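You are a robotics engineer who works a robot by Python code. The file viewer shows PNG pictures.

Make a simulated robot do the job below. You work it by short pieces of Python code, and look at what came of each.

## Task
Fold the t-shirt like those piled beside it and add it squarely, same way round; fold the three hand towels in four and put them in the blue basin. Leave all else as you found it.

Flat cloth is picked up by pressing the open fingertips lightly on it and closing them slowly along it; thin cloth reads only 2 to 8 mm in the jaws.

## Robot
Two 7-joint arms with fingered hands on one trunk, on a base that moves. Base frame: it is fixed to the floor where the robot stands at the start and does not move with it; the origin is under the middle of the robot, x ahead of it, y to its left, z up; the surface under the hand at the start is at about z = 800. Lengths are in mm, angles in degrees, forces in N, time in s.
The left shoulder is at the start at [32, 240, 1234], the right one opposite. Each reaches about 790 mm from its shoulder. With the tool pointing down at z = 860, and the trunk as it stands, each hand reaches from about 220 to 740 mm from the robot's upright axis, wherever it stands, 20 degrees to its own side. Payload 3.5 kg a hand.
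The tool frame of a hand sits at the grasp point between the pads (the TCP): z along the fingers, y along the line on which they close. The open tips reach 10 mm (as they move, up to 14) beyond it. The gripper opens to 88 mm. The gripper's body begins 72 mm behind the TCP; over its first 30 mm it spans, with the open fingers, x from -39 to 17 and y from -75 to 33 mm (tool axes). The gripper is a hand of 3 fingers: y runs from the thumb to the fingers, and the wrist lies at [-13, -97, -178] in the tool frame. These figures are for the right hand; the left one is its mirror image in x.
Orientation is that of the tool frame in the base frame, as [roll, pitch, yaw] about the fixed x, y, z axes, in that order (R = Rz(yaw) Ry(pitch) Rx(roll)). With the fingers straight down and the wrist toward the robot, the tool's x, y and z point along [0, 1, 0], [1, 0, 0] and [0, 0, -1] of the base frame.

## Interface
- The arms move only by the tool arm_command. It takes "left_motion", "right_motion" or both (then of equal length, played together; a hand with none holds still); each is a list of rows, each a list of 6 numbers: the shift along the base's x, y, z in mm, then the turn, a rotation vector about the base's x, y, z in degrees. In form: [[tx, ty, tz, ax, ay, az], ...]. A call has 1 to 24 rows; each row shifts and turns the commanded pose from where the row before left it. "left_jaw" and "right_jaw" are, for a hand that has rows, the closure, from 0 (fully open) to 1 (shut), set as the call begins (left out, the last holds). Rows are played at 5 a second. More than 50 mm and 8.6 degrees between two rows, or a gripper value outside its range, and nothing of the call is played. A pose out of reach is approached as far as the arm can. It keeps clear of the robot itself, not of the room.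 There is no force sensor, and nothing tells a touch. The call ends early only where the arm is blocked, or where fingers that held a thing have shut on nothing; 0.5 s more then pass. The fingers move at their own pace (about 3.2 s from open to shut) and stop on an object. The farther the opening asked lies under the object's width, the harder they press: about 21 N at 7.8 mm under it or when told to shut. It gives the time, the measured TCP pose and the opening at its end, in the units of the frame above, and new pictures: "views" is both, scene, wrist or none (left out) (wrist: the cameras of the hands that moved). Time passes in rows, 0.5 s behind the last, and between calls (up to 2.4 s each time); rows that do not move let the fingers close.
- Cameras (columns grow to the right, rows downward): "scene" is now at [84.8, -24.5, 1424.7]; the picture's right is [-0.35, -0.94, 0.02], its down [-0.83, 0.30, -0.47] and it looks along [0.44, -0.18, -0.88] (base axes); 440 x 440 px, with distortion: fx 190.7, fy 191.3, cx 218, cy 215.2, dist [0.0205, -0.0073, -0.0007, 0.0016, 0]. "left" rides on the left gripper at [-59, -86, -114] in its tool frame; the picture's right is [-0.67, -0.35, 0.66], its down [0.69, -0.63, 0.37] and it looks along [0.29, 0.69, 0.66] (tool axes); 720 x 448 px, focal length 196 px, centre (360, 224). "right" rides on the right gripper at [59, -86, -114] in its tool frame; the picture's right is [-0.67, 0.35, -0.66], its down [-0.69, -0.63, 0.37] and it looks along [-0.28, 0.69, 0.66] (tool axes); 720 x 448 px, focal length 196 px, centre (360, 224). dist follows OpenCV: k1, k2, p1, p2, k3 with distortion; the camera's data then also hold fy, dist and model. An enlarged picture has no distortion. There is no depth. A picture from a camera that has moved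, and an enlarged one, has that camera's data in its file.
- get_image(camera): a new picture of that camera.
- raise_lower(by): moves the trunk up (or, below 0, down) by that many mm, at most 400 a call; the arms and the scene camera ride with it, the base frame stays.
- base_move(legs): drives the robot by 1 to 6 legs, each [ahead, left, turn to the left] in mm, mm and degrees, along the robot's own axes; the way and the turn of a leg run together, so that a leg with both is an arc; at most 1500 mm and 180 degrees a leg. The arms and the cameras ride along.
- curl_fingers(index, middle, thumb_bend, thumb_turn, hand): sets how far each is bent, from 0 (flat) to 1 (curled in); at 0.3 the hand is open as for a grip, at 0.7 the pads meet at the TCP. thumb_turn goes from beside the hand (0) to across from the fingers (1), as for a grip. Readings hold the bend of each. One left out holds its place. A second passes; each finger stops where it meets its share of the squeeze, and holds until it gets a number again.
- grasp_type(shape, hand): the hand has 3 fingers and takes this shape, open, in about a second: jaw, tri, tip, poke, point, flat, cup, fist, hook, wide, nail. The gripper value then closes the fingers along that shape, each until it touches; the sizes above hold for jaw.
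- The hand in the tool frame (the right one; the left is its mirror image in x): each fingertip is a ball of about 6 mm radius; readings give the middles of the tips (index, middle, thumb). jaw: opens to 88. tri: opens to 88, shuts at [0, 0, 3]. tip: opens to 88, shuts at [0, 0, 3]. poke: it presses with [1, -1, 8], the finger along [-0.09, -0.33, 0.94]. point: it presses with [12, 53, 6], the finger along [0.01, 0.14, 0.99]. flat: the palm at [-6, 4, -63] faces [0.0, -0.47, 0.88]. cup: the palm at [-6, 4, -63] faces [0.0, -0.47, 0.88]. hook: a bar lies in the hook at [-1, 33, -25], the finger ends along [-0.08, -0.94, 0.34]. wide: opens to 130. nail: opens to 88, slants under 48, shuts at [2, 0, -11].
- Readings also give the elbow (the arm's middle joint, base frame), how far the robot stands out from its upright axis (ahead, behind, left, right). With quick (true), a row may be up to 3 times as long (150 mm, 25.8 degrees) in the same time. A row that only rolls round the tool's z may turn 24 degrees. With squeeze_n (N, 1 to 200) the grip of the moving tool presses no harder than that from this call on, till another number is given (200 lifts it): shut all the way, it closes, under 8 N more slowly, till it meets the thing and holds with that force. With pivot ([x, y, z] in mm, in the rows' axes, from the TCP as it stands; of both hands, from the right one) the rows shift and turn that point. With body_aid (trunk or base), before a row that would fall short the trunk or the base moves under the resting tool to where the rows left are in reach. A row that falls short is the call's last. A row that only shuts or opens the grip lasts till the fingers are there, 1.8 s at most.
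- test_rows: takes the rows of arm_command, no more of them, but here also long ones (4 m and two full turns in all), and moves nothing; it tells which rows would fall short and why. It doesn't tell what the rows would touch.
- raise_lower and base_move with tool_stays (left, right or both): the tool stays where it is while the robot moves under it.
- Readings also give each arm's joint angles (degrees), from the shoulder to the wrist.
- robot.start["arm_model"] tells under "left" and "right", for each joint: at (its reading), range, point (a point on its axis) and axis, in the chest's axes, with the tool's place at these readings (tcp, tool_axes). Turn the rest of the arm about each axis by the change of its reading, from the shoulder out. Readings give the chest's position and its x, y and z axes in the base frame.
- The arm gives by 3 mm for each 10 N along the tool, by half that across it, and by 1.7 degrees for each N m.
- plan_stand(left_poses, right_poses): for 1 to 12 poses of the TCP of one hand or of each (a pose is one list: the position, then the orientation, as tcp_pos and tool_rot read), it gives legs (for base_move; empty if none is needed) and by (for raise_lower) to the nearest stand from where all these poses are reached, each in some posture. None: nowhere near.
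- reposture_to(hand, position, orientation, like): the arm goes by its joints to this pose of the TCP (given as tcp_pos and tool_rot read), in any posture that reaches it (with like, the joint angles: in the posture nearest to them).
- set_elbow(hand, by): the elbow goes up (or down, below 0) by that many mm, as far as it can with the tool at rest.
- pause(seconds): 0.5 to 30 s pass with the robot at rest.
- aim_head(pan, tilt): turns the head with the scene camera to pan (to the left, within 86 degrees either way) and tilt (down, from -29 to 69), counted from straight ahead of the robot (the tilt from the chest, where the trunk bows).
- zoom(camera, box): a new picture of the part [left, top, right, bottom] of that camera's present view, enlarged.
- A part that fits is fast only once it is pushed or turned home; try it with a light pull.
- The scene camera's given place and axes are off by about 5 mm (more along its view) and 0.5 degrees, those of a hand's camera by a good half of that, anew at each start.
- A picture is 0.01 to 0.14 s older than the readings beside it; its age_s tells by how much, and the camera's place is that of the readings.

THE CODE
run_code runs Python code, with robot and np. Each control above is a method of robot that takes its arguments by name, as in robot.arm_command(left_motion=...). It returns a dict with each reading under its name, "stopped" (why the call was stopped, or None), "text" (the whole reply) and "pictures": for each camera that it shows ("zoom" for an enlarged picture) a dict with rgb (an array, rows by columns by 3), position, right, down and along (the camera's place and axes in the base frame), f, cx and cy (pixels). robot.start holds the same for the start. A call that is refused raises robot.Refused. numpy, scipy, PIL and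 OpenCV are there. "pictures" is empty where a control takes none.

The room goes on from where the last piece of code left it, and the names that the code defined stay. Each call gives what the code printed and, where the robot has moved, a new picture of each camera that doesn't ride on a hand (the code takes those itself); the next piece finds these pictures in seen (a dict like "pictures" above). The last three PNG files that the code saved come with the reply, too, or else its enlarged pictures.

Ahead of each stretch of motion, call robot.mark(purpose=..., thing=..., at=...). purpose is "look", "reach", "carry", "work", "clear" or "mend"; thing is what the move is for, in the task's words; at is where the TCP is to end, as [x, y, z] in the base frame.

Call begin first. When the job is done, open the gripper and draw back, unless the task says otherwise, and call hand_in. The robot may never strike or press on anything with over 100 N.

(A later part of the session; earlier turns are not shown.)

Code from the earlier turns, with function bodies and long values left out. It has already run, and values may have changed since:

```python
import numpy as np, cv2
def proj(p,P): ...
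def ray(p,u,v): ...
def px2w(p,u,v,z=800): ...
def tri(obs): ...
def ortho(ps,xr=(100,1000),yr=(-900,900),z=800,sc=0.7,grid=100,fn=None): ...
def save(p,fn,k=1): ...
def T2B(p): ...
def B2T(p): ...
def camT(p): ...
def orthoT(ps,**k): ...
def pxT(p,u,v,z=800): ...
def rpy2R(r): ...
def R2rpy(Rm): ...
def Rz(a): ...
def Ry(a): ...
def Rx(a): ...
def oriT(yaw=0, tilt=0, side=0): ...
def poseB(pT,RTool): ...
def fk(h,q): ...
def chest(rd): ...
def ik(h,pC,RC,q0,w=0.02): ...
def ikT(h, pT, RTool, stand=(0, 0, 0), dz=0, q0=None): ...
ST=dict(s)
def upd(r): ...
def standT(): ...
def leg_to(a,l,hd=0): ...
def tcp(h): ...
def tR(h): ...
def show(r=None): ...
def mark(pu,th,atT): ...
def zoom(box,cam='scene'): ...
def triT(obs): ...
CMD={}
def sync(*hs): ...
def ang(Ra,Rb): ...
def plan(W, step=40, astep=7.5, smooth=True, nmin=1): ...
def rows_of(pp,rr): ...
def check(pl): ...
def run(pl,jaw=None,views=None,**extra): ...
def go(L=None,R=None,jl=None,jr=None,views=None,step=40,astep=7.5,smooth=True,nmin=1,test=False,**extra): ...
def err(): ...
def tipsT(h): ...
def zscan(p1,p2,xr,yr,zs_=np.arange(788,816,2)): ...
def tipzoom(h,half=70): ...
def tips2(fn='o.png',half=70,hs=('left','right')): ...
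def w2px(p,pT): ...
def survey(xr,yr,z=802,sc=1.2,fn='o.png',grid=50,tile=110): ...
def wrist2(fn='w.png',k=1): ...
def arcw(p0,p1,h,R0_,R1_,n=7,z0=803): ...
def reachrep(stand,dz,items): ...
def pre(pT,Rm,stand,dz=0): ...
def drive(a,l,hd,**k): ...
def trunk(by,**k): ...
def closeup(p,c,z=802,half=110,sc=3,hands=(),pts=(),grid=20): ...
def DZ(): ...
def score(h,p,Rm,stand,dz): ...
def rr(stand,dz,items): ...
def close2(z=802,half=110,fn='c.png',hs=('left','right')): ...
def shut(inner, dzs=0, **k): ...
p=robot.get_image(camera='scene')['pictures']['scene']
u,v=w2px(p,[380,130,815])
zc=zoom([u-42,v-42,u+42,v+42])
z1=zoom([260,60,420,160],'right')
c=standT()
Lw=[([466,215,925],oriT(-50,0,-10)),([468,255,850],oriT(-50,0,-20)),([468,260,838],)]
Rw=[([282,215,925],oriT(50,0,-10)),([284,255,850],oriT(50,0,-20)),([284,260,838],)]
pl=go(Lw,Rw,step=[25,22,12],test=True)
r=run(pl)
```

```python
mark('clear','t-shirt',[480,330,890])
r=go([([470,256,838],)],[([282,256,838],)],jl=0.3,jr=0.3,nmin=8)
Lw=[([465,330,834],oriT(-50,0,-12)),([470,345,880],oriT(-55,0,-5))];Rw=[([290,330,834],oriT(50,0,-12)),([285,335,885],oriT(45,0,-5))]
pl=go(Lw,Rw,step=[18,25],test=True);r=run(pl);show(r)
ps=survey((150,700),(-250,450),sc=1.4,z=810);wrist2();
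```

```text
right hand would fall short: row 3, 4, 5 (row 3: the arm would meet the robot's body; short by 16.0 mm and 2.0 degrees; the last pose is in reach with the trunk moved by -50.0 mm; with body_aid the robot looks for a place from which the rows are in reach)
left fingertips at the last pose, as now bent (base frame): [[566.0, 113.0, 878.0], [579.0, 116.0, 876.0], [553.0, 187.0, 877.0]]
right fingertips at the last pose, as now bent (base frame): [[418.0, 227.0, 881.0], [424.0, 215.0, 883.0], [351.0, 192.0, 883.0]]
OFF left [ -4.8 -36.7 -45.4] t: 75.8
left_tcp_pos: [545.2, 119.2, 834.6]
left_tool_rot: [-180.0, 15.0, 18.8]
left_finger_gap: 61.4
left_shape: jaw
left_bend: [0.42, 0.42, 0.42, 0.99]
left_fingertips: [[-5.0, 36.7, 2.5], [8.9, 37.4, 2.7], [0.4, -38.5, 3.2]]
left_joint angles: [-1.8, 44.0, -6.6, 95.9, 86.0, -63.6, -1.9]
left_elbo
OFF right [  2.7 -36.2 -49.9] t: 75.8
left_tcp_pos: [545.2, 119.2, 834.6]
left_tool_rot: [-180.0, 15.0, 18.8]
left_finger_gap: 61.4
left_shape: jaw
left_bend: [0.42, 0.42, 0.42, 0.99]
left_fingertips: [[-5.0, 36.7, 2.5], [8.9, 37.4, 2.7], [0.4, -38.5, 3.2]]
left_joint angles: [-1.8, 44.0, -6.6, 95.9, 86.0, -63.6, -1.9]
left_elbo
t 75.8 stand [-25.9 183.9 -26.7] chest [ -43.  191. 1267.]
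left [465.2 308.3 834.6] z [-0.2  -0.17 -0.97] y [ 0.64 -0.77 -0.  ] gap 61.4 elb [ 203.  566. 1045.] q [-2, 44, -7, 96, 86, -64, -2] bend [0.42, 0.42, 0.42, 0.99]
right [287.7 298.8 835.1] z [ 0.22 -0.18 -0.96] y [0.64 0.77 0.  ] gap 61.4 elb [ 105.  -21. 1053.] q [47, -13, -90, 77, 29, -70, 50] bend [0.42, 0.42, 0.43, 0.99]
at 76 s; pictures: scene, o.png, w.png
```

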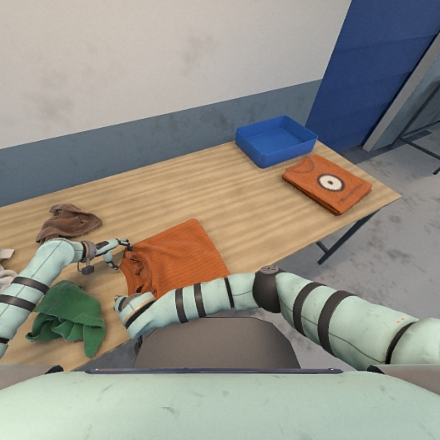

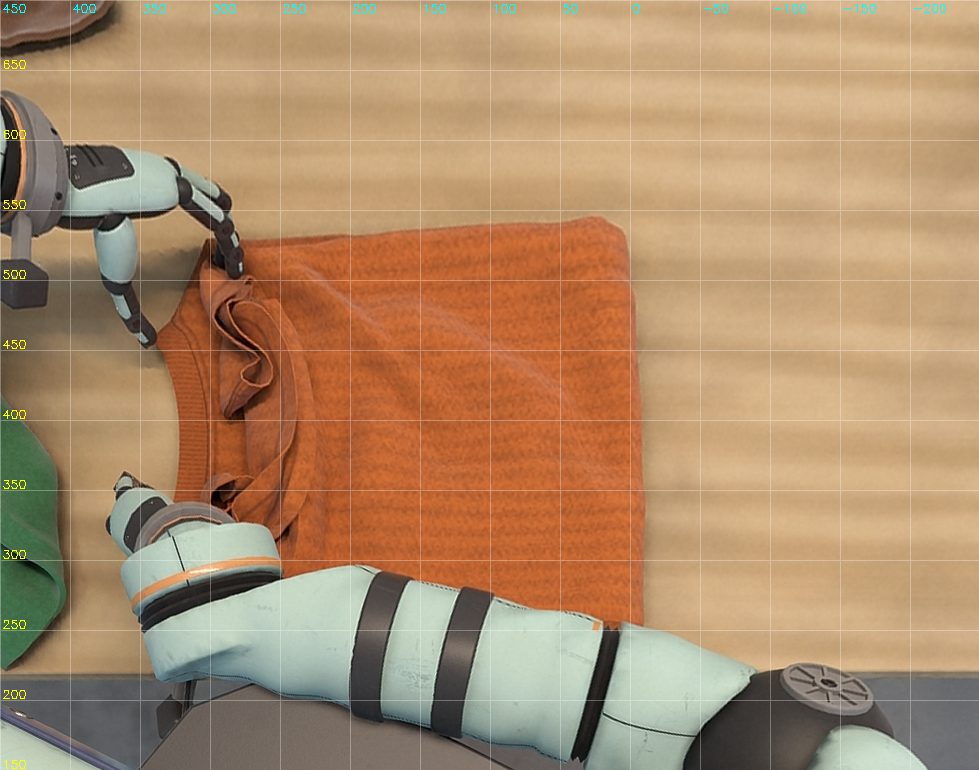

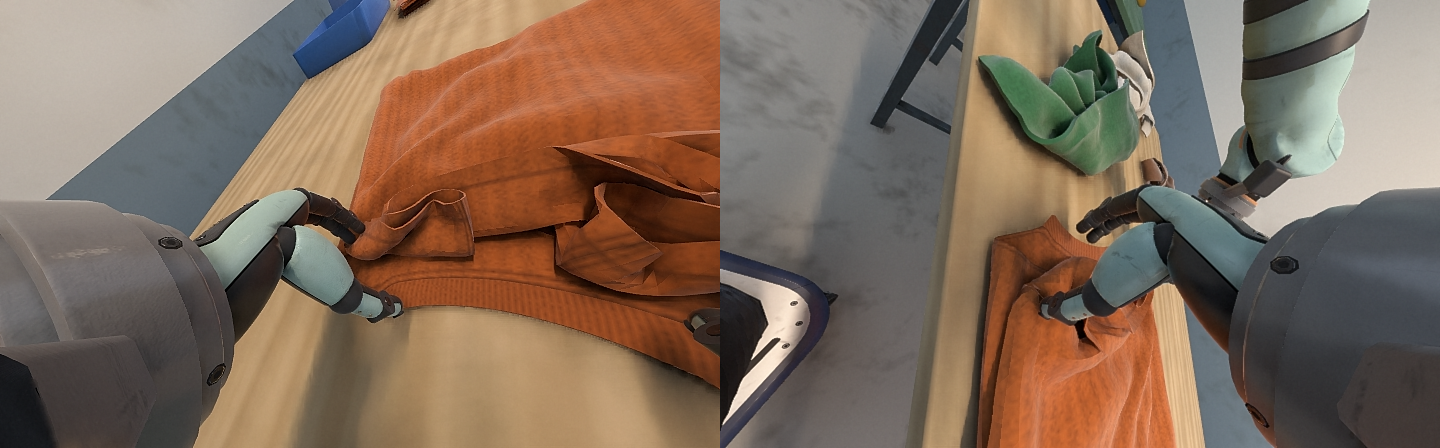

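```python
sync()
def tested(pl):
    kw={}
    for h,(pp,rr_) in pl.items():
        n=len(pp)-1;idx=np.unique(np.linspace(0,n,min(n,24)+1).round().astype(int))
        kw[h+'_motion']=rows_of(pp[idx],rr_[idx])
    t=robot.test_rows(**kw)['text'];return t.startswith('every row is in reach'),t
class Short(Exception): pass
def go(L=None,R=None,jl=None,jr=None,views=None,step=40,astep=7.5,smooth=True,nmin=1,test=False,force=False,**extra):
    W={}
    if L is not None: W['left']=L
    if R is not None: W['right']=R
    pl=plan(W,step,astep,smooth,nmin)
    ok,t=tested(pl)
    if test:
        print('rows',len(pl[list(pl)[0]][0])-1,'OK' if ok else t.split('fingertips')[0]);return pl
    if not ok and not force: raise Short(t)
    jaw={h:j for h,j in(('left',jl),('right',jr)) if j is not None}
    r=run(pl,jaw,views,**extra)
    for h in W:
        if np.linalg.norm(tcp(h)-CMD[h][0])>12: sync(h);print('resynced',h)
    return r
it3=[('left',[505,15,818],oriT(-70,-40)),('right',[268,10,818],oriT(-70,-40)),('left',[505,150,1170],oriT(-70,0)),('right',[268,150,1170],oriT(-70,0))]
for st in [standT(),(-25,120,-27),(-40,150,-45),(-40,250,-45),(-20,300,-60)]: rr(st,DZ(),it3)
```

```text
[-25.8511931  183.89702503 -26.7       ] 30.700000000000045
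   left [505  15 818] margin -41 q [ 69   0 -51  11  79 -80   3] elb [ 319.  186. 1149.] wr [ 506.    5. 1029.]
   right [268  10 818] margin 2 q [  10  -21   -9   91   29 -129  101] elb [ -8.  36. 989.] wr [ 270.  -32. 1017.]
   left [ 505  150 1170] margin 17 q [  50   29    4  107  114 -147   53] elb [ 377.  372. 1113.] wr [ 484.  245. 1348.]
   right [ 268  150 1170] margin -226 q [  11  -21  -61  124   10 -162  132] elb [-11.  59. 996.] wr [ 141.  167. 1215.]
(-25, 120, -27) 30.700000000000045
   left [505  15 818] margin 4 q [ 59   1  -8  24  41 -94   1] elb [ 326.  160. 1112.] wr [ 531.  -18. 1017.]
   right [268  10 818] margin 2 q [   8  -21  -21   89   30 -128  111] elb [-16. -18. 990.] wr [ 270.  -32. 1017.]
   left [ 505  150 1170] margin 20 q [  43   39    9  111  122 -144   50] elb [ 374.  374. 1115.] wr [ 484.  245. 1348.]
   right [ 268  150 1170] margin -260 q [   8  -21  -69  121   12 -162  141] elb [-25.   3. 995.] wr [ 121.  138. 1202.]
(-40, 150, -45) 30.700000000000045
   left [505  15 818] margin 35 q [  39   13    2   55   49 -114   14] elb [ 330.  185. 1044.] wr [ 531.  -18. 1017.]
   right [268  10 818] margin 2 q [  25  -21  -31   68   38 -120  109] elb [ -17.  -23. 1014.] wr [ 270.  -32. 1017.]
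   left [ 505  150 1170] margin 24 q [  23   53   27  120  127 -139   53] elb [ 400.  394. 1117.] wr [ 484.  245. 1348.]
   right [ 268  150 1170] margin 2 q [ 151   -8  -87   81  147 -105  170] elb [  72.   22. 1465.] wr [ 223.  237. 1348.]
(-40, 250, -45) 30.700000000000045
   left [505  15 818] margin -20 q [ 64  10 -12  11  49 -84   5] elb [ 344.  186. 1146.] wr [ 519.   -6. 1023.]
   right [268  10 818] margin 3 q [  30  -20  -12   66   33 -119   93] elb [  -6.   50. 1022.] wr [ 270.  -32. 1017.]
   left [ 505  150 1170] margin 20 q [  39   43   12  114  115 -144   60] elb [ 417.  397. 1113.] wr [ 484.  245. 1348.]
   right [ 268  150 1170] margin -195 q [  39  -21  -50  108   42 -162  138] elb [  22.   60. 1044.] wr [ 194.  172. 1245.]
(-20, 300, -60) 30.700000000000045
   left [505  15 818] margin 17 q [  48   17    4   37   46 -103   19] elb [ 371.  211. 1084.] wr [ 531.  -18. 1017.]
   right [268  10 818] margin 2 q [  46  -21  -17   43   36 -106   83] elb [   5.   68. 1067.] wr [ 270.  -32. 1017.]
   left [ 505  150 1170] margin 20 q [  23   54   24  124  118 -140   69] elb [ 470.  420. 1120.] wr [ 484.  245. 1348.]
   right [ 268  150 1170] margin 2 q [ 126    3  -77   97  126 -120  170] elb [  48.   19. 1414.] wr [ 223.  237. 1348.]
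at 76 s; pictures: none, as the robot has not moved
```

```python
def rel2T(p,Rm,stand):  # robot-frame pose -> table frame
    return Rz(stand[2])@np.array(p,float)+[stand[0],stand[1],0],Rz(stand[2])@Rm
def tryplan(stand,Lw,Rw,dz=0,pre_L=[],pre_R=[]):
    L=pre_L+[pre(w[0],w[1],stand,dz) for w in Lw];R=pre_R+[pre(w[0],w[1],stand,dz) for w in Rw]
    pl=plan({'left':L,'right':R},45,8);ok,t=tested(pl)
    print(stand,dz,len(pl['left'][0])-1,'OK' if ok else t.split('left fingertips')[0]);return pl
preL=[([465,345,840],CMD['left'][1]),([470,300,920],oriT(-55,-5))];preR=[([285,285,880],oriT(45,0,-8)),([280,180,930],oriT(10,-5))]
for st,dz in [((-40,200,-45),-30),((-40,250,-45),-60),((-20,300,-60),-30),((-20,250,-55),-30),((-25,184,-27),-30)]:
  for yaw,tilt in [(-70,-25),(-80,-25)]:
    Lw=[([505,15,860],oriT(yaw,tilt)),([505,15,818],oriT(yaw,tilt)),([505,60,900],oriT(yaw+5,-10)),rel2T([490,200,1190],oriT(10,30),st)]
    Rw=[([268,10,860],oriT(yaw,tilt)),([268,10,818],oriT(yaw,tilt)),([275,40,900],oriT(yaw+5,-10)),rel2T([490,-30,1190],oriT(10,30),st)]
    print(yaw,tilt,end=' ');tryplan(st,Lw,Rw,dz,preL,preR)
```

```text
-70 -25 (-40, 200, -45) -30 33 OK
-80 -25 (-40, 200, -45) -30 35 right hand would fall short: row 17, 18, 19, 20, 21, 22 (row 17: the arm would meet the robot's body; short by 5.0 mm and 1.0 degrees; another posture of the arm reaches the last pose; with body_aid the robot looks for a place from which the rows are in reach)

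-70 -25 (-40, 250, -45) -60 30 OK
-80 -25 (-40, 250, -45) -60 32 OK
-70 -25 (-20, 300, -60) -30 30 OK
-80 -25 (-20, 300, -60) -30 32 OK
-70 -25 (-20, 250, -55) -30 32 OK
-80 -25 (-20, 250, -55) -30 33 OK
-70 -25 (-25, 184, -27) -30 31 right hand would fall short: row 17, 18, 19, 20, 21, 22, 23, 24 (row 17: the arm would meet the robot's body; short by 22.0 mm and 3.0 degrees; another posture of the arm reaches the last pose; with body_aid the robot looks for a place from which the rows are in reach)

-80 -25 (-25, 184, -27) -30 33 right hand would fall short: row 17, 18, 19, 20, 21, 22, 23, 24 (row 17: the arm would meet the robot's body; short by 47.0 mm and 7.0 degrees; another posture of the arm reaches the last pose; with body_aid the robot looks for a place from which the rows are in reach)
at 76 s; pictures: scene
```

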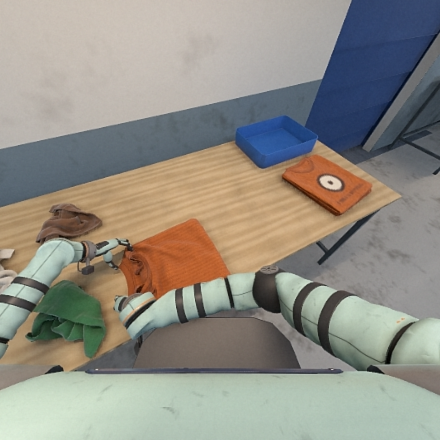

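```python
mark('clear','t-shirt',[470,330,900])
r=go([([462,352,832],),([470,345,900],oriT(-55,-5))],[([287,295,875],oriT(48,0,-10)),([290,200,925],oriT(20,-5))],step=[20,35]);show(r)
ps=survey((150,700),(-250,450),sc=1.4,z=810);wrist2();
```

```text
t 77.8 stand [-25.9 183.9 -26.7] chest [ -43.  191. 1267.]
left [470.2 346.2 899.4] z [-0.04  0.08 -1.  ] y [ 0.57 -0.82 -0.09] gap 61.4 elb [ 214.  605. 1089.] q [-4, 55, -4, 111, 79, -72, 9] bend [0.42, 0.42, 0.42, 0.99]
right [289.8 199.8 925.5] z [-0.08 -0.03 -1.  ] y [ 0.94  0.34 -0.09] gap 61.4 elb [ 147. -120. 1115.] q [63, 6, -82, 103, 57, -92, 91] bend [0.42, 0.42, 0.43, 0.99]
at 78 s; pictures: scene, o.png, w.png
```

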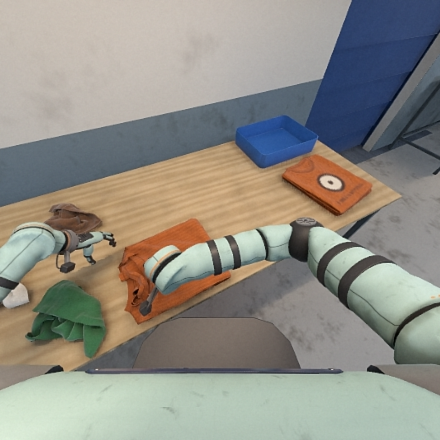

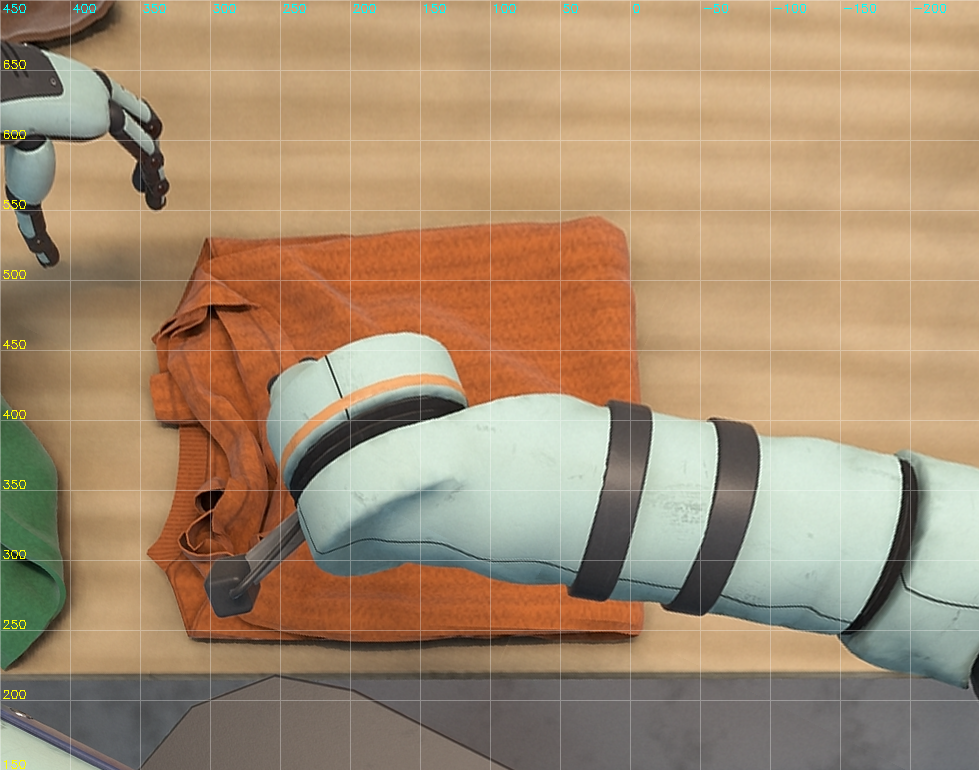

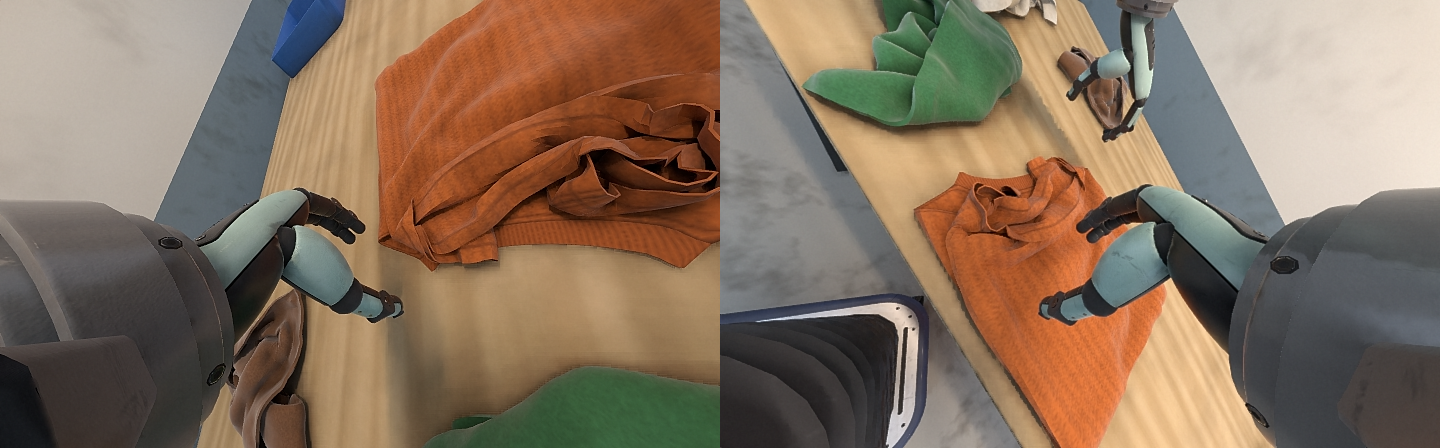

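```python
for st,dz in [((-20,250,-55),0),((-20,270,-58),0),((-20,230,-52),0)]:
  for yaw,tilt in [(-78,-25)]:
    Lw=[([508,15,865],oriT(yaw,tilt)),([508,10,818],oriT(yaw,tilt)),([505,60,900],oriT(yaw+5,-10)),rel2T([490,200,1190],oriT(10,30),st)]
    Rw=[([268,10,865],oriT(yaw,tilt)),([268,0,818],oriT(yaw,tilt)),([275,40,900],oriT(yaw+5,-10)),rel2T([490,-30,1190],oriT(10,30),st)]
    tryplan(st,Lw,Rw,dz)
```

```text
(-20, 250, -55) 0 28 OK
(-20, 270, -58) 0 28 OK
(-20, 230, -52) 0 29 OK
at 78 s; pictures: scene
```

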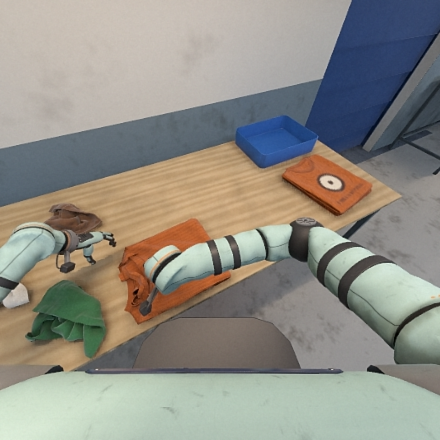

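```python
mark('reach','t-shirt',[505,8,818])
r=drive(-20,250,-55)
r=go([([508,10,862],oriT(-78,-25))],[([268,2,862],oriT(-78,-25))],jl=0.5,jr=0.5,step=45);show(r)
G=close2(z=808);wrist2();
```

```text
t 82.1 stand [-22.9 249.6 -55.3] chest [ -30.  261. 1266.]
left [507.9   9.8 862.4] z [-0.09  0.41 -0.91] y [ 0.19 -0.89 -0.42] gap 43.7 elb [ 425.  298. 1082.] q [36, 38, -28, 74, 77, -94, 26] bend [0.5, 0.5, 0.5, 1.0]
right [267.9   1.8 861.7] z [-0.09  0.41 -0.91] y [ 0.19 -0.89 -0.42] gap 43.7 elb [ -19.  -80. 1086.] q [55, 2, -69, 76, 74, -112, 138] bend [0.5, 0.5, 0.51, 1.0]
at 82 s; pictures: scene, c.png, w.png
```

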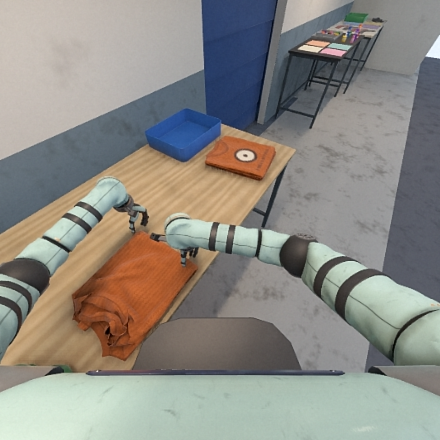

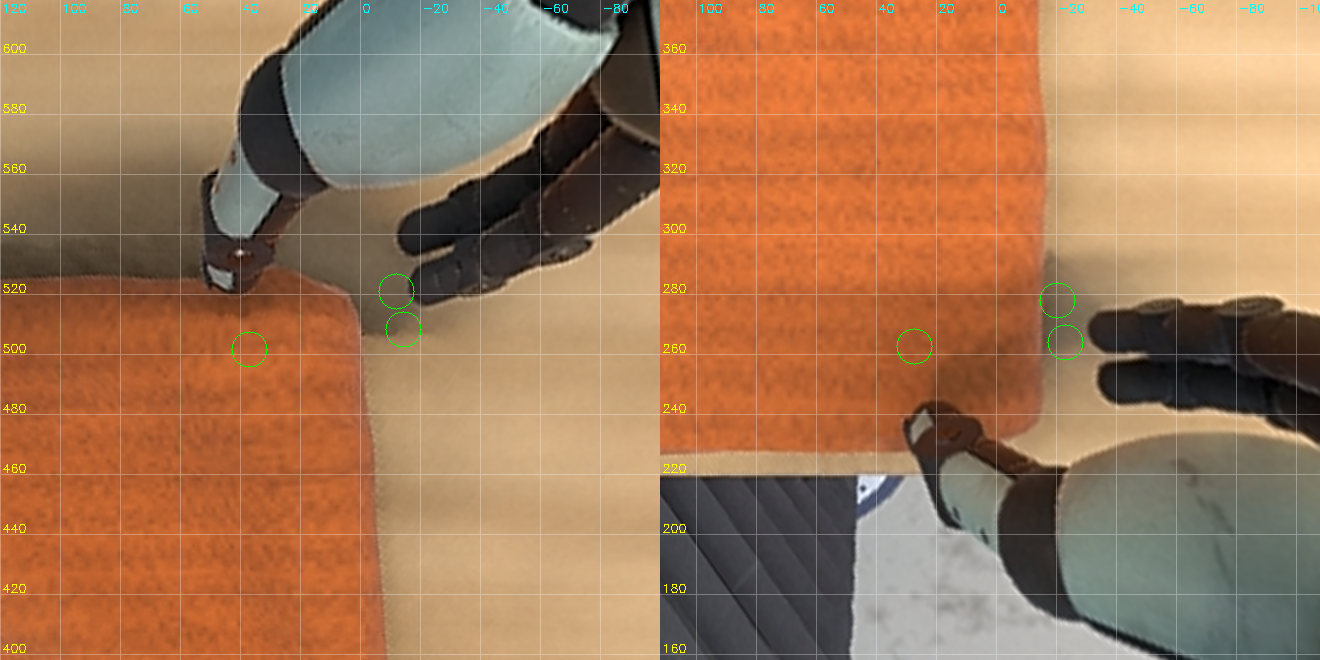

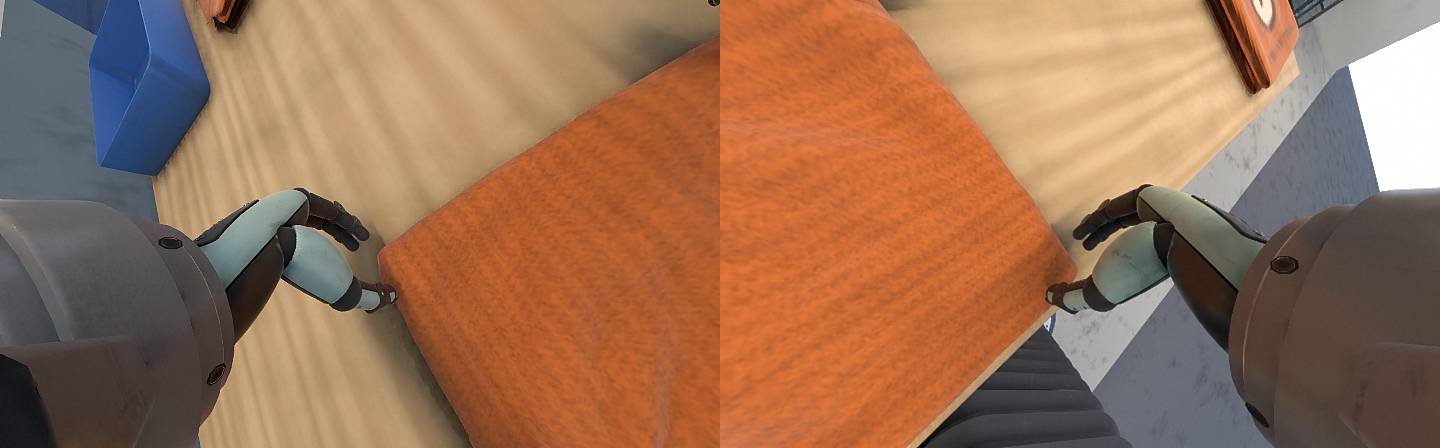

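```python
r=go([([490,11,840],),([490,11,821],)],[([256,-4,840],),([256,-4,821],)],step=[20,8]);err()
r=go([([489,16,812],)],[([255,1,812],)],jl=1,jr=1,nmin=8);err()
tips2('t.png',half=80)
```

```text
left meas-cmd [-0.5 -0.6  0.5] ang 0.2 gap 43.7 tips [[-5.0, 27.9, 3.3], [8.1, 28.0, 2.6], [-0.8, -29.3, 2.7]]
right meas-cmd [ 0.1 -0.3  0.2] ang 0.3 gap 42.9 tips [[5.2, 28.0, 3.6], [-9.0, 27.9, 4.0], [-0.1, -27.5, 2.7]]
left meas-cmd [-1.1 -1.7  1.8] ang 0.1 gap 0.0 tips [[-6.0, 2.5, 3.7], [10.3, 1.8, 4.3], [-0.1, -16.8, 4.4]]
right meas-cmd [ 0.1 -1.3  0.4] ang 0.2 gap 0.0 tips [[6.2, 3.8, 4.1], [-9.5, 3.0, 4.2], [0.3, -12.7, 3.2]]
at 85 s; pictures: scene, t.png
```

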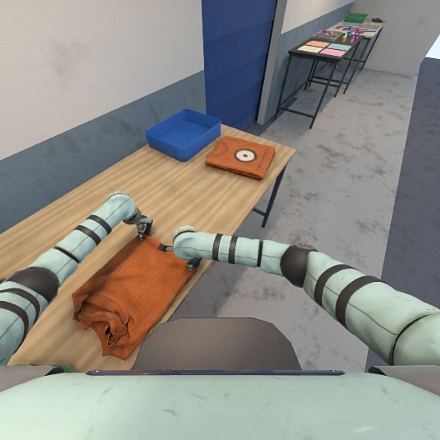

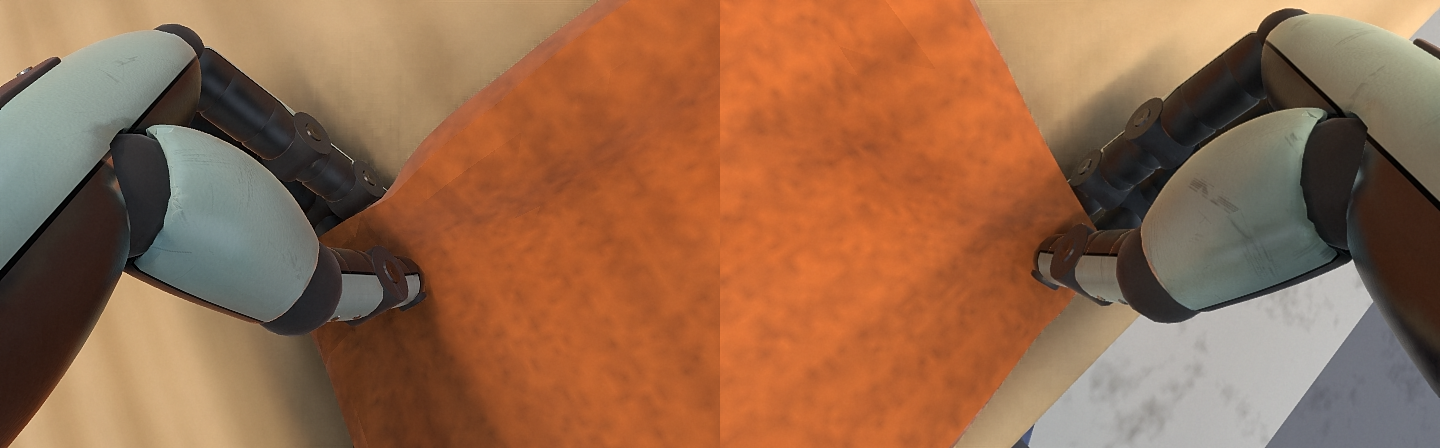

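```python
st=standT()
def pair(c,yaw,half=117):  # two hand points about a centre; yaw = direction the pair faces
    d=Rz(yaw)@np.array([0,half,0]);return np.array(c,float)+d,np.array(c,float)-d
mark('carry','t-shirt',[295,-677,850])
cs=[([372,14,840],-86,-78,-22),([375,30,920],-84,-76,-10),([380,30,1010],-78,-70,3),([372,-20,1110],-66,-58,17),([350,-75,1205],-55,-47,28)]
Lw=[(pair(c,y)[0],oriT(hy,t)) for c,y,hy,t in cs];Rw=[(pair(c,y)[1],oriT(hy,t)) for c,y,hy,t in cs]
go(Lw,Rw,test=True)
r=go(Lw[:3],Rw[:3],step=[10,22,25]);err();wrist2();
```

```text
rows 12 OK
left meas-cmd [-0.3 -0.4 -0.2] ang 0.3 gap 0.0 tips [[-5.2, 3.9, 3.5], [8.9, 3.5, 4.0], [1.2, -12.8, 3.6]]
right meas-cmd [-0.2  0.3 -0.6] ang 0.2 gap 0.0 tips [[4.8, 3.0, 4.5], [-7.3, 4.0, 4.2], [0.9, -10.1, 3.0]]
at 89 s; pictures: scene, w.png
```

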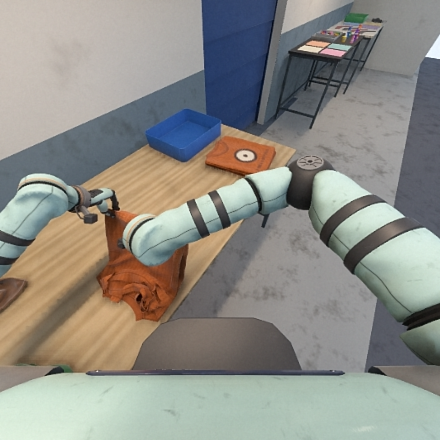

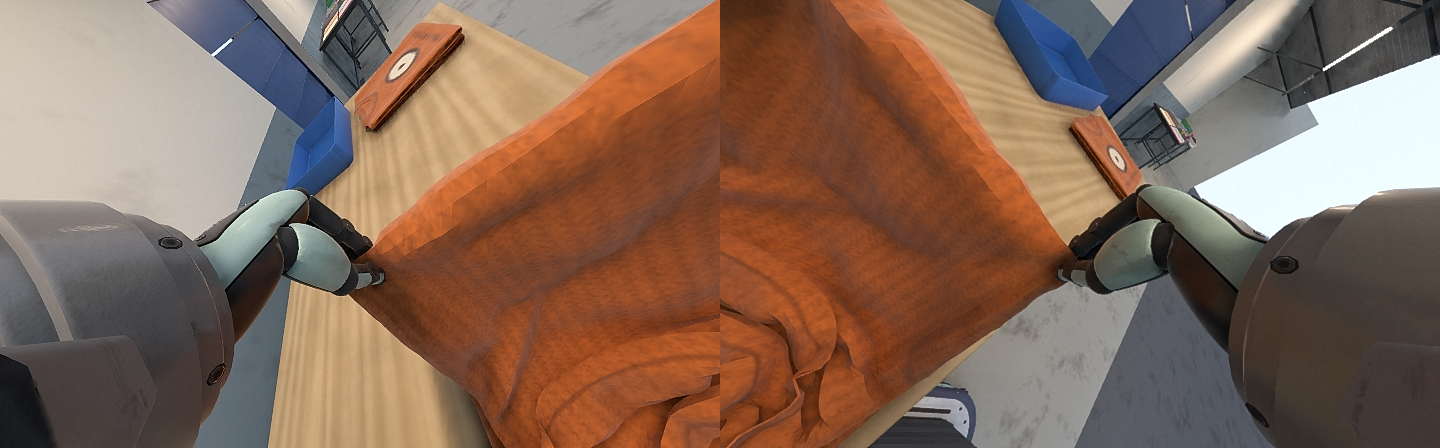

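```python
cs=[([372,-20,1110],-66,-58,12),([350,-75,1205],-55,-50,20)]
Lw=[(pair(c,y)[0],oriT(hy,t)) for c,y,hy,t in cs];Rw=[(pair(c,y)[1],oriT(hy,t)) for c,y,hy,t in cs]
r=go(Lw,Rw,step=25);err();show(r);wrist2();
def scz(pT,half=60,fn='p.png',k=2):
    p=robot.get_image(camera='scene')['pictures']['scene'];u,v=w2px(p,pT)
    u=np.clip(u,half,440-half);v=np.clip(v,half,440-half)
    z=zoom([u-half,v-half,u+half,v+half]);save(z,fn,k);return z
zc=scz([350,-75,1030],90)
```

```text
left meas-cmd [-0.9 -0.7  0.1] ang 0.2 gap 0.0 tips [[-5.2, 3.9, 3.5], [8.9, 3.5, 4.0], [1.2, -12.8, 3.6]]
right meas-cmd [ 0.  -0.3 -0.9] ang 0.3 gap 0.0 tips [[4.8, 3.0, 4.5], [-8.4, 4.0, 5.1], [0.9, -10.1, 3.0]]
t 92.2 stand [-23.  249.6 -55.3] chest [ -31.  261. 1267.]
left [ 444.9   -8.6 1205.1] z [ 0.22 -0.26 -0.94] y [ 0.61 -0.72  0.34] gap 0.0 elb [ 482.  320. 1180.] q [47, 56, -18, 132, 79, -124, 99] bend [0.7, 0.7, 0.67, 1.0]
right [ 254.2 -142.4 1204.1] z [ 0.22 -0.27 -0.94] y [ 0.6  -0.72  0.35] gap 0.0 elb [ -83. -203. 1308.] q [90, 38, -65, 117, 79, -117, 126] bend [0.69, 0.7, 0.68, 1.0]
at 93 s; pictures: scene, w.png, p.png
```

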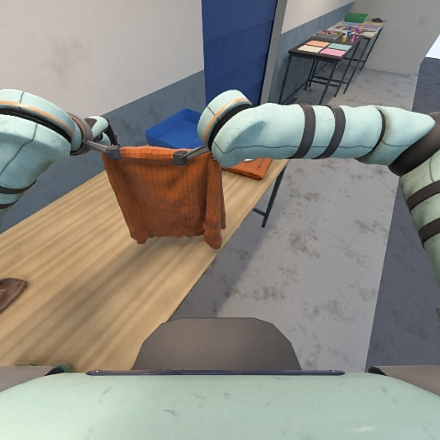

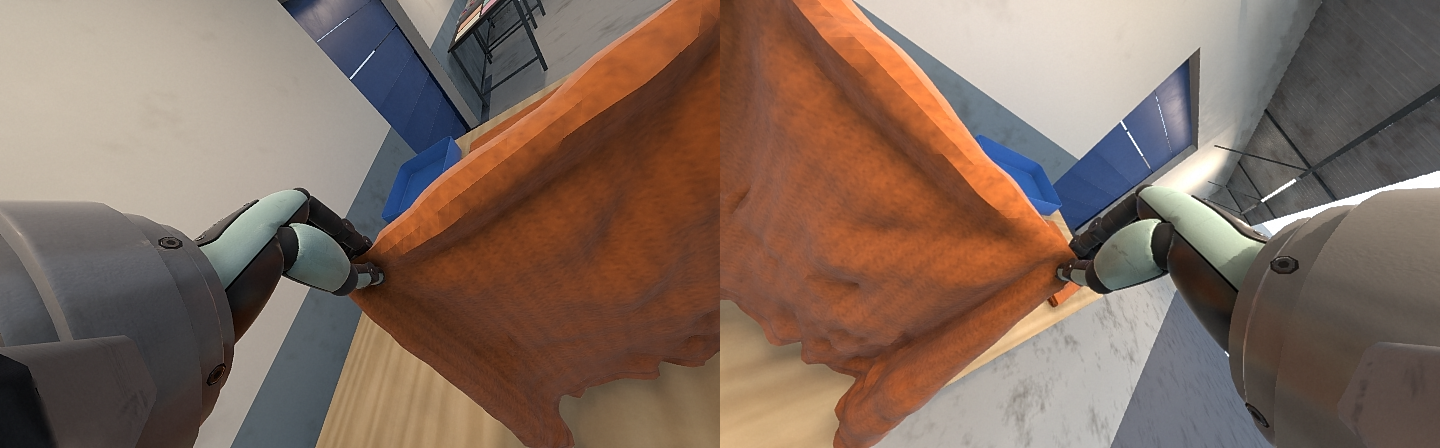

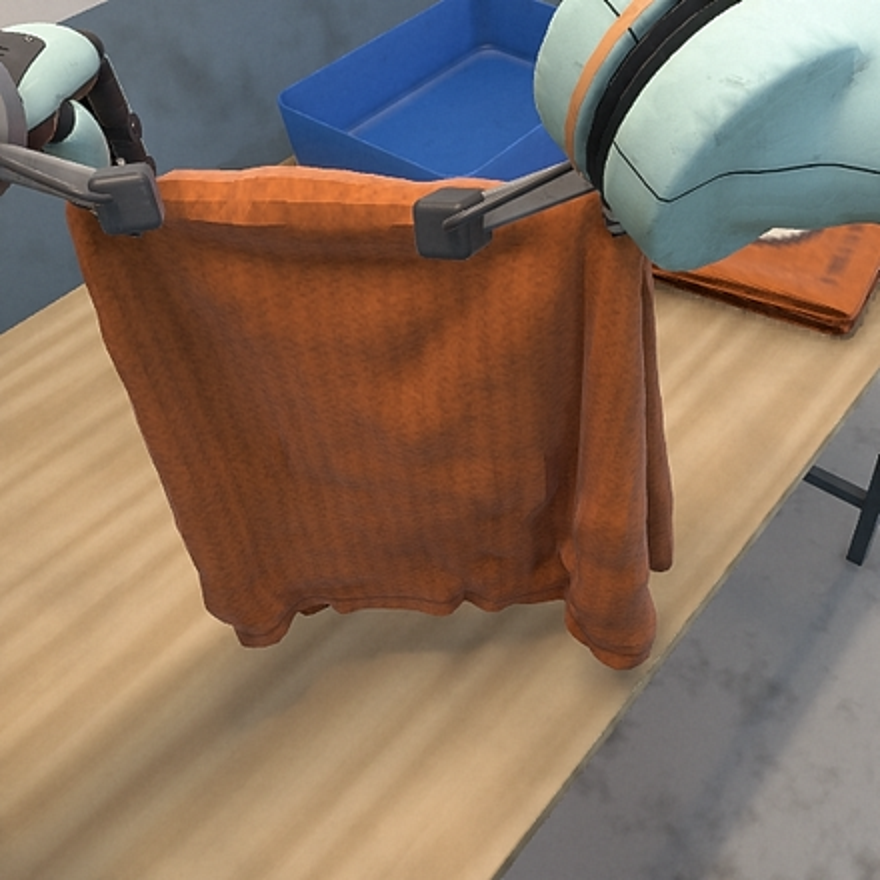

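```python
p=robot.get_image(camera='scene')['pictures']['scene']
print('foot',pxT(zc,857/2,562/2,0).round(),' bar',pxT(zc,870/2,498/2,150).round(),pxT(zc,810/2,475/2,150).round())
print('hem corners',triT([(zc,632/2,668/2),(robot.get_image(camera='right')['pictures']['right'],122,446)]))
PA=10.5;PD=Rz(PA)@np.array([1,0,0.]);PN=np.array([293,-681,0.])
def lay(d,z,tilt,half=120,yw=5):
    a,b=pair(PN+PD*d+[0,0,z],PA,half);return (a,oriT(PA+yw,tilt)),(b,oriT(PA+yw,tilt))
for dd in(360,385):
    NS=tuple((PN-PD*dd)[:2])+(PA,)
    W=[lay(130,1215,20),lay(365,1215,28),lay(345,1165,28),lay(200,1020,30),lay(40,875,35),lay(15,852,38)]
    tryplan(NS,[w[0] for w in W],[w[1] for w in W])
```

```text
foot [ 255. -885.   -0.]  bar [ 275. -915.  150.] [ 389. -901.  150.]
hem corners (array([214.4, -87.7, 861.3]), [array([ 0.1, -0. ]), array([-0.2,  0. ])])
(np.float64(-60.97176672302368), np.float64(-746.6047891771731), 10.5) 0 24 OK
(np.float64(-85.5531394121225), np.float64(-751.1606773144767), 10.5) 0 24 OK
at 94 s; pictures: scene
```

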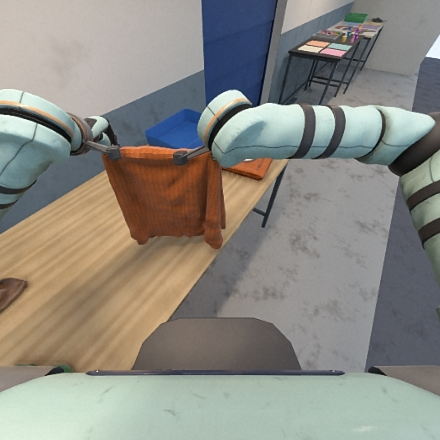

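```python
for u,v in [(366,360),(385,260),(405,150),(412,110)]: print(pxT(p,u,v,0).round())
for z in (700,900,1100): print(z,pxT(p,419,64,z).round(),pxT(p,439,85,z).round())
z2=zoom([240,0,440,200]);save(z2,'p.png',2)
print(ST['stands out'])
```

```text
[-691. -361.    0.]
[ -698. -1158.     0.]
[ -695. -3011.     0.]
[ -689. -4368.     0.]
700 [ -329. -3713.   700.] [ -535. -3017.   700.]
900 [ -236. -2700.   900.] [ -388. -2186.   900.]
1100 [ -142. -1687.  1100.] [ -241. -1354.  1100.]
[500.0, 260.0, 530.0, 360.0]
at 94 s; pictures: p.png
```

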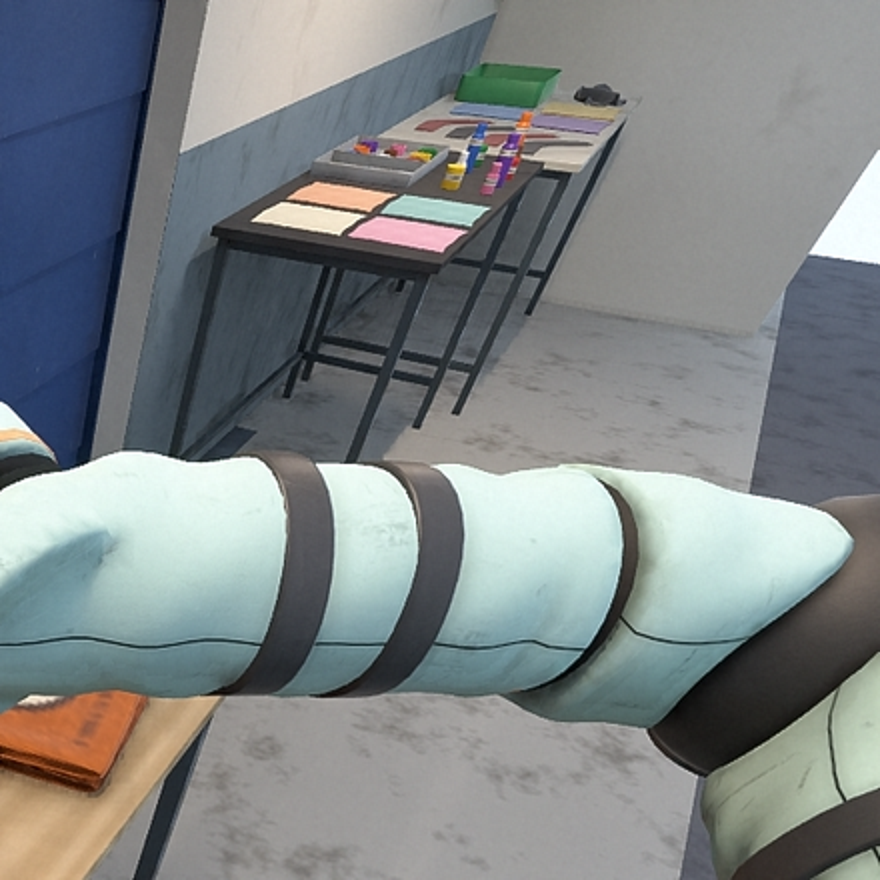

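```python
NS=tuple((PN-PD*375)[:2])+(PA,)
r=drive(*NS);show(r)
ps=survey((200,900),(-950,-350),sc=1.3,z=835);
```

```text
t 99.1 stand [ -79.9 -744.9    9.9] chest [ -97. -746. 1267.]
left [ 347.1 -426.9 1205.1] z [ 0.33  0.09 -0.94] y [0.91 0.25 0.34] gap 0.0 elb [  64. -256. 1180.] q [47, 56, -18, 132, 79, -124, 99] bend [0.71, 0.7, 0.67, 1.0]
right [ 389.  -656.2 1204.3] z [ 0.33  0.09 -0.94] y [0.9  0.25 0.34] gap 0.0 elb [ 303. -991. 1307.] q [90, 38, -65, 117, 78, -116, 125] bend [0.69, 0.7, 0.68, 1.0]
at 100 s; pictures: scene, o.png
```

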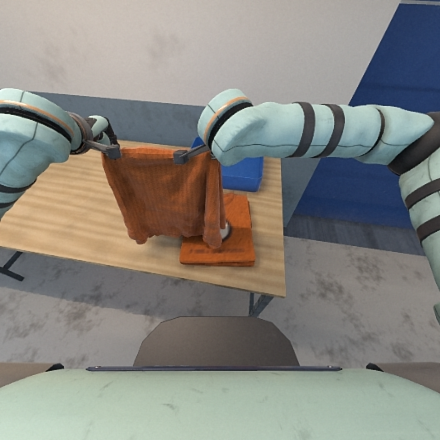

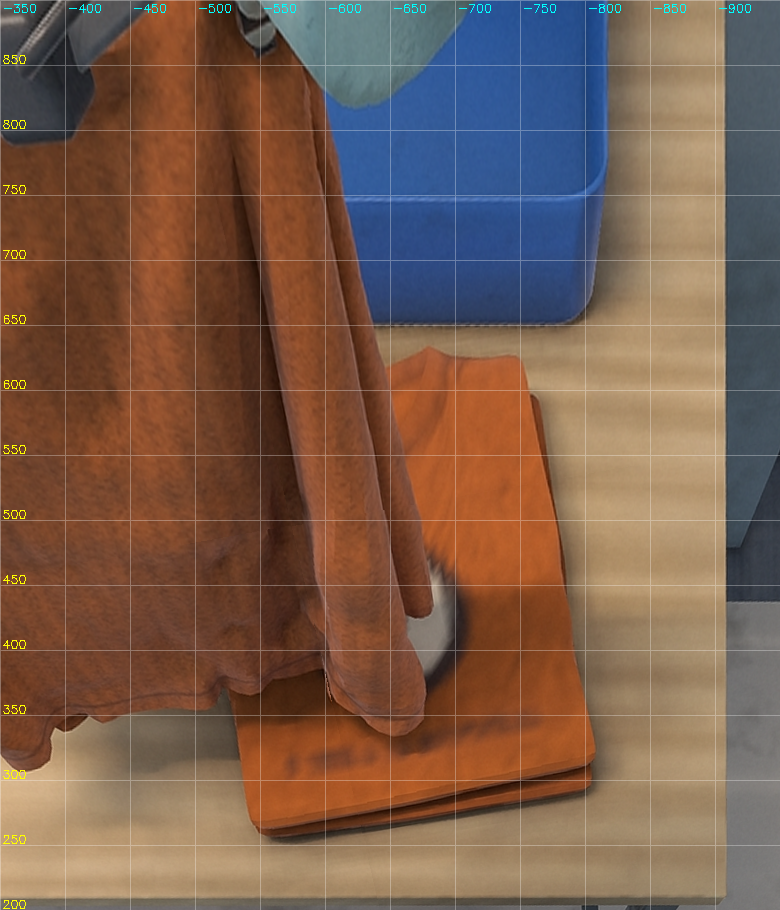

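```python
PA=10;PD=Rz(PA)@np.array([1,0,0.]);PN=np.array([283,-678,0.])
W=[lay(230,1212,22,119,4),lay(368,1205,25,120,2),lay(372,1190,25,120,2)]
r=go([w[0] for w in W],[w[1] for w in W],step=[30,25,12]);show(r);err()
zc=scz(PN+PD*350+[0,0,950],70);wrist2();
```

```text
t 104.2 stand [ -79.8 -745.     9.9] chest [ -96. -747. 1266.]
left [ 628.5 -495.1 1190.3] z [ 0.41  0.09 -0.91] y [0.89 0.19 0.42] gap 0.0 elb [ 206. -415. 1239.] q [78, 26, -41, 56, 43, -69, 63] bend [0.71, 0.7, 0.67, 1.0]
right [ 671.  -732.6 1189.5] z [ 0.42  0.09 -0.9 ] y [0.88 0.19 0.43] gap 0.0 elb [ 305. -976. 1274.] q [85, 33, -60, 57, 54, -59, 66] bend [0.69, 0.7, 0.68, 1.0]
left meas-cmd [-0.   0.1  0.3] ang 0.2 gap 0.0 tips [[-5.2, 2.1, 3.6], [9.1, 3.9, 4.7], [4.1, -12.1, 3.5]]
right meas-cmd [ 0.9 -1.  -0.5] ang 0.3 gap 0.0 tips [[6.2, 2.3, 4.6], [-8.3, 3.2, 4.6], [3.0, -10.1, 2.9]]
at 105 s; pictures: scene, p.png, w.png
```

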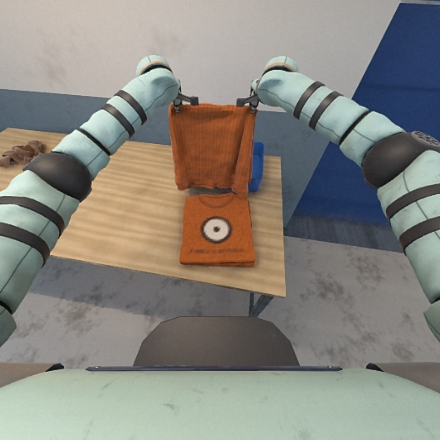

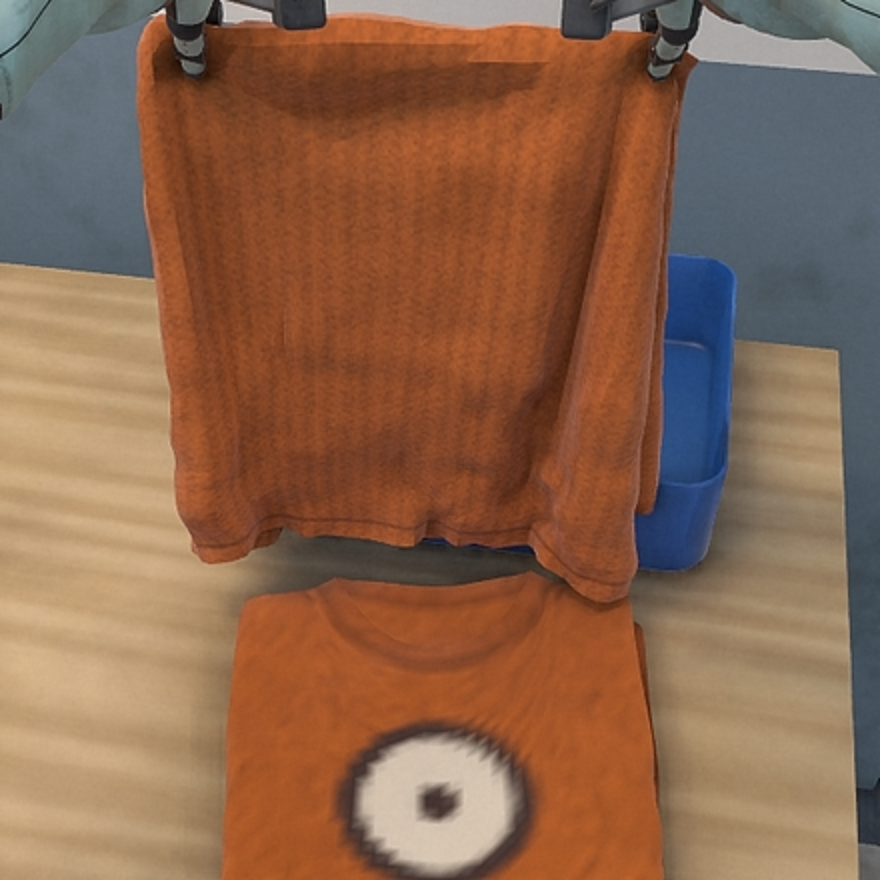

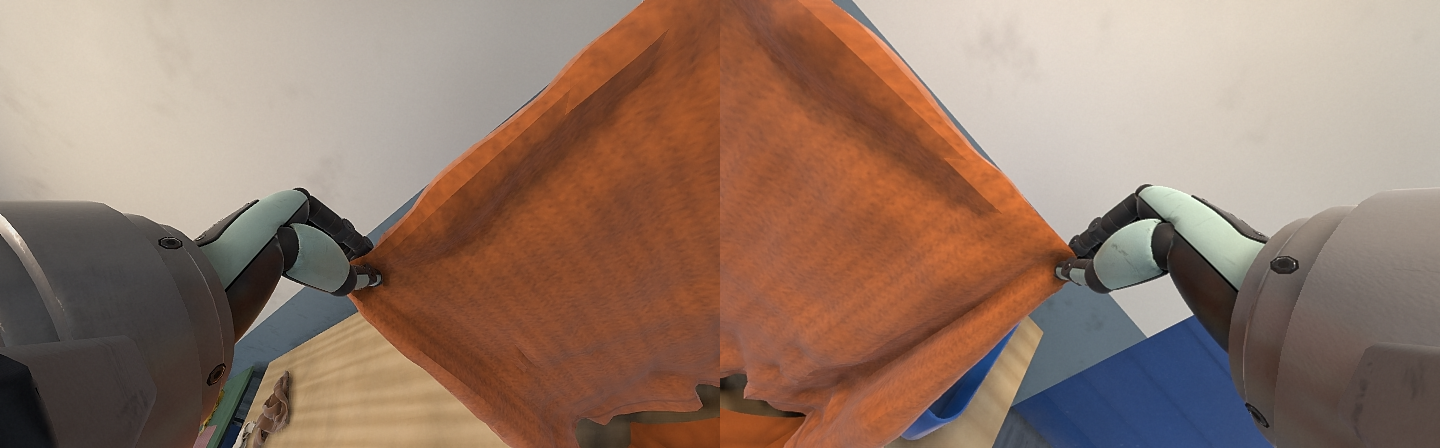

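```python
PN=np.array([283,-678,0.])+Rz(PA)@np.array([0,-8,0])
W=[lay(355,1176,25,120,2),lay(325,1158,26,120,2),lay(290,1125,27,120,2),lay(200,1033,30,120,1),lay(130,963,32,120,0)]
r=go([w[0] for w in W],[w[1] for w in W],step=[10,12,16,20,20]);show(r)
zc=scz(PN+PD*230+[0,0,880],65);wrist2();
```

```text
t 109.8 stand [ -79.8 -745.     9.9] chest [ -97. -747. 1266.]
left [ 390.9 -545.5  963.5] z [ 0.52  0.09 -0.85] y [0.84 0.15 0.53] gap 0.0 elb [  41. -334. 1053.] q [32, 36, -55, 113, 4, -84, 100] bend [0.71, 0.7, 0.67, 1.0]
right [ 433.4 -782.4  963.9] z [ 0.52  0.1  -0.85] y [0.83 0.15 0.53] gap 0.0 elb [  211. -1106.  1104.] q [42, 44, -68, 115, 9, -88, 115] bend [0.69, 0.7, 0.68, 1.0]
at 110 s; pictures: scene, p.png, w.png
```

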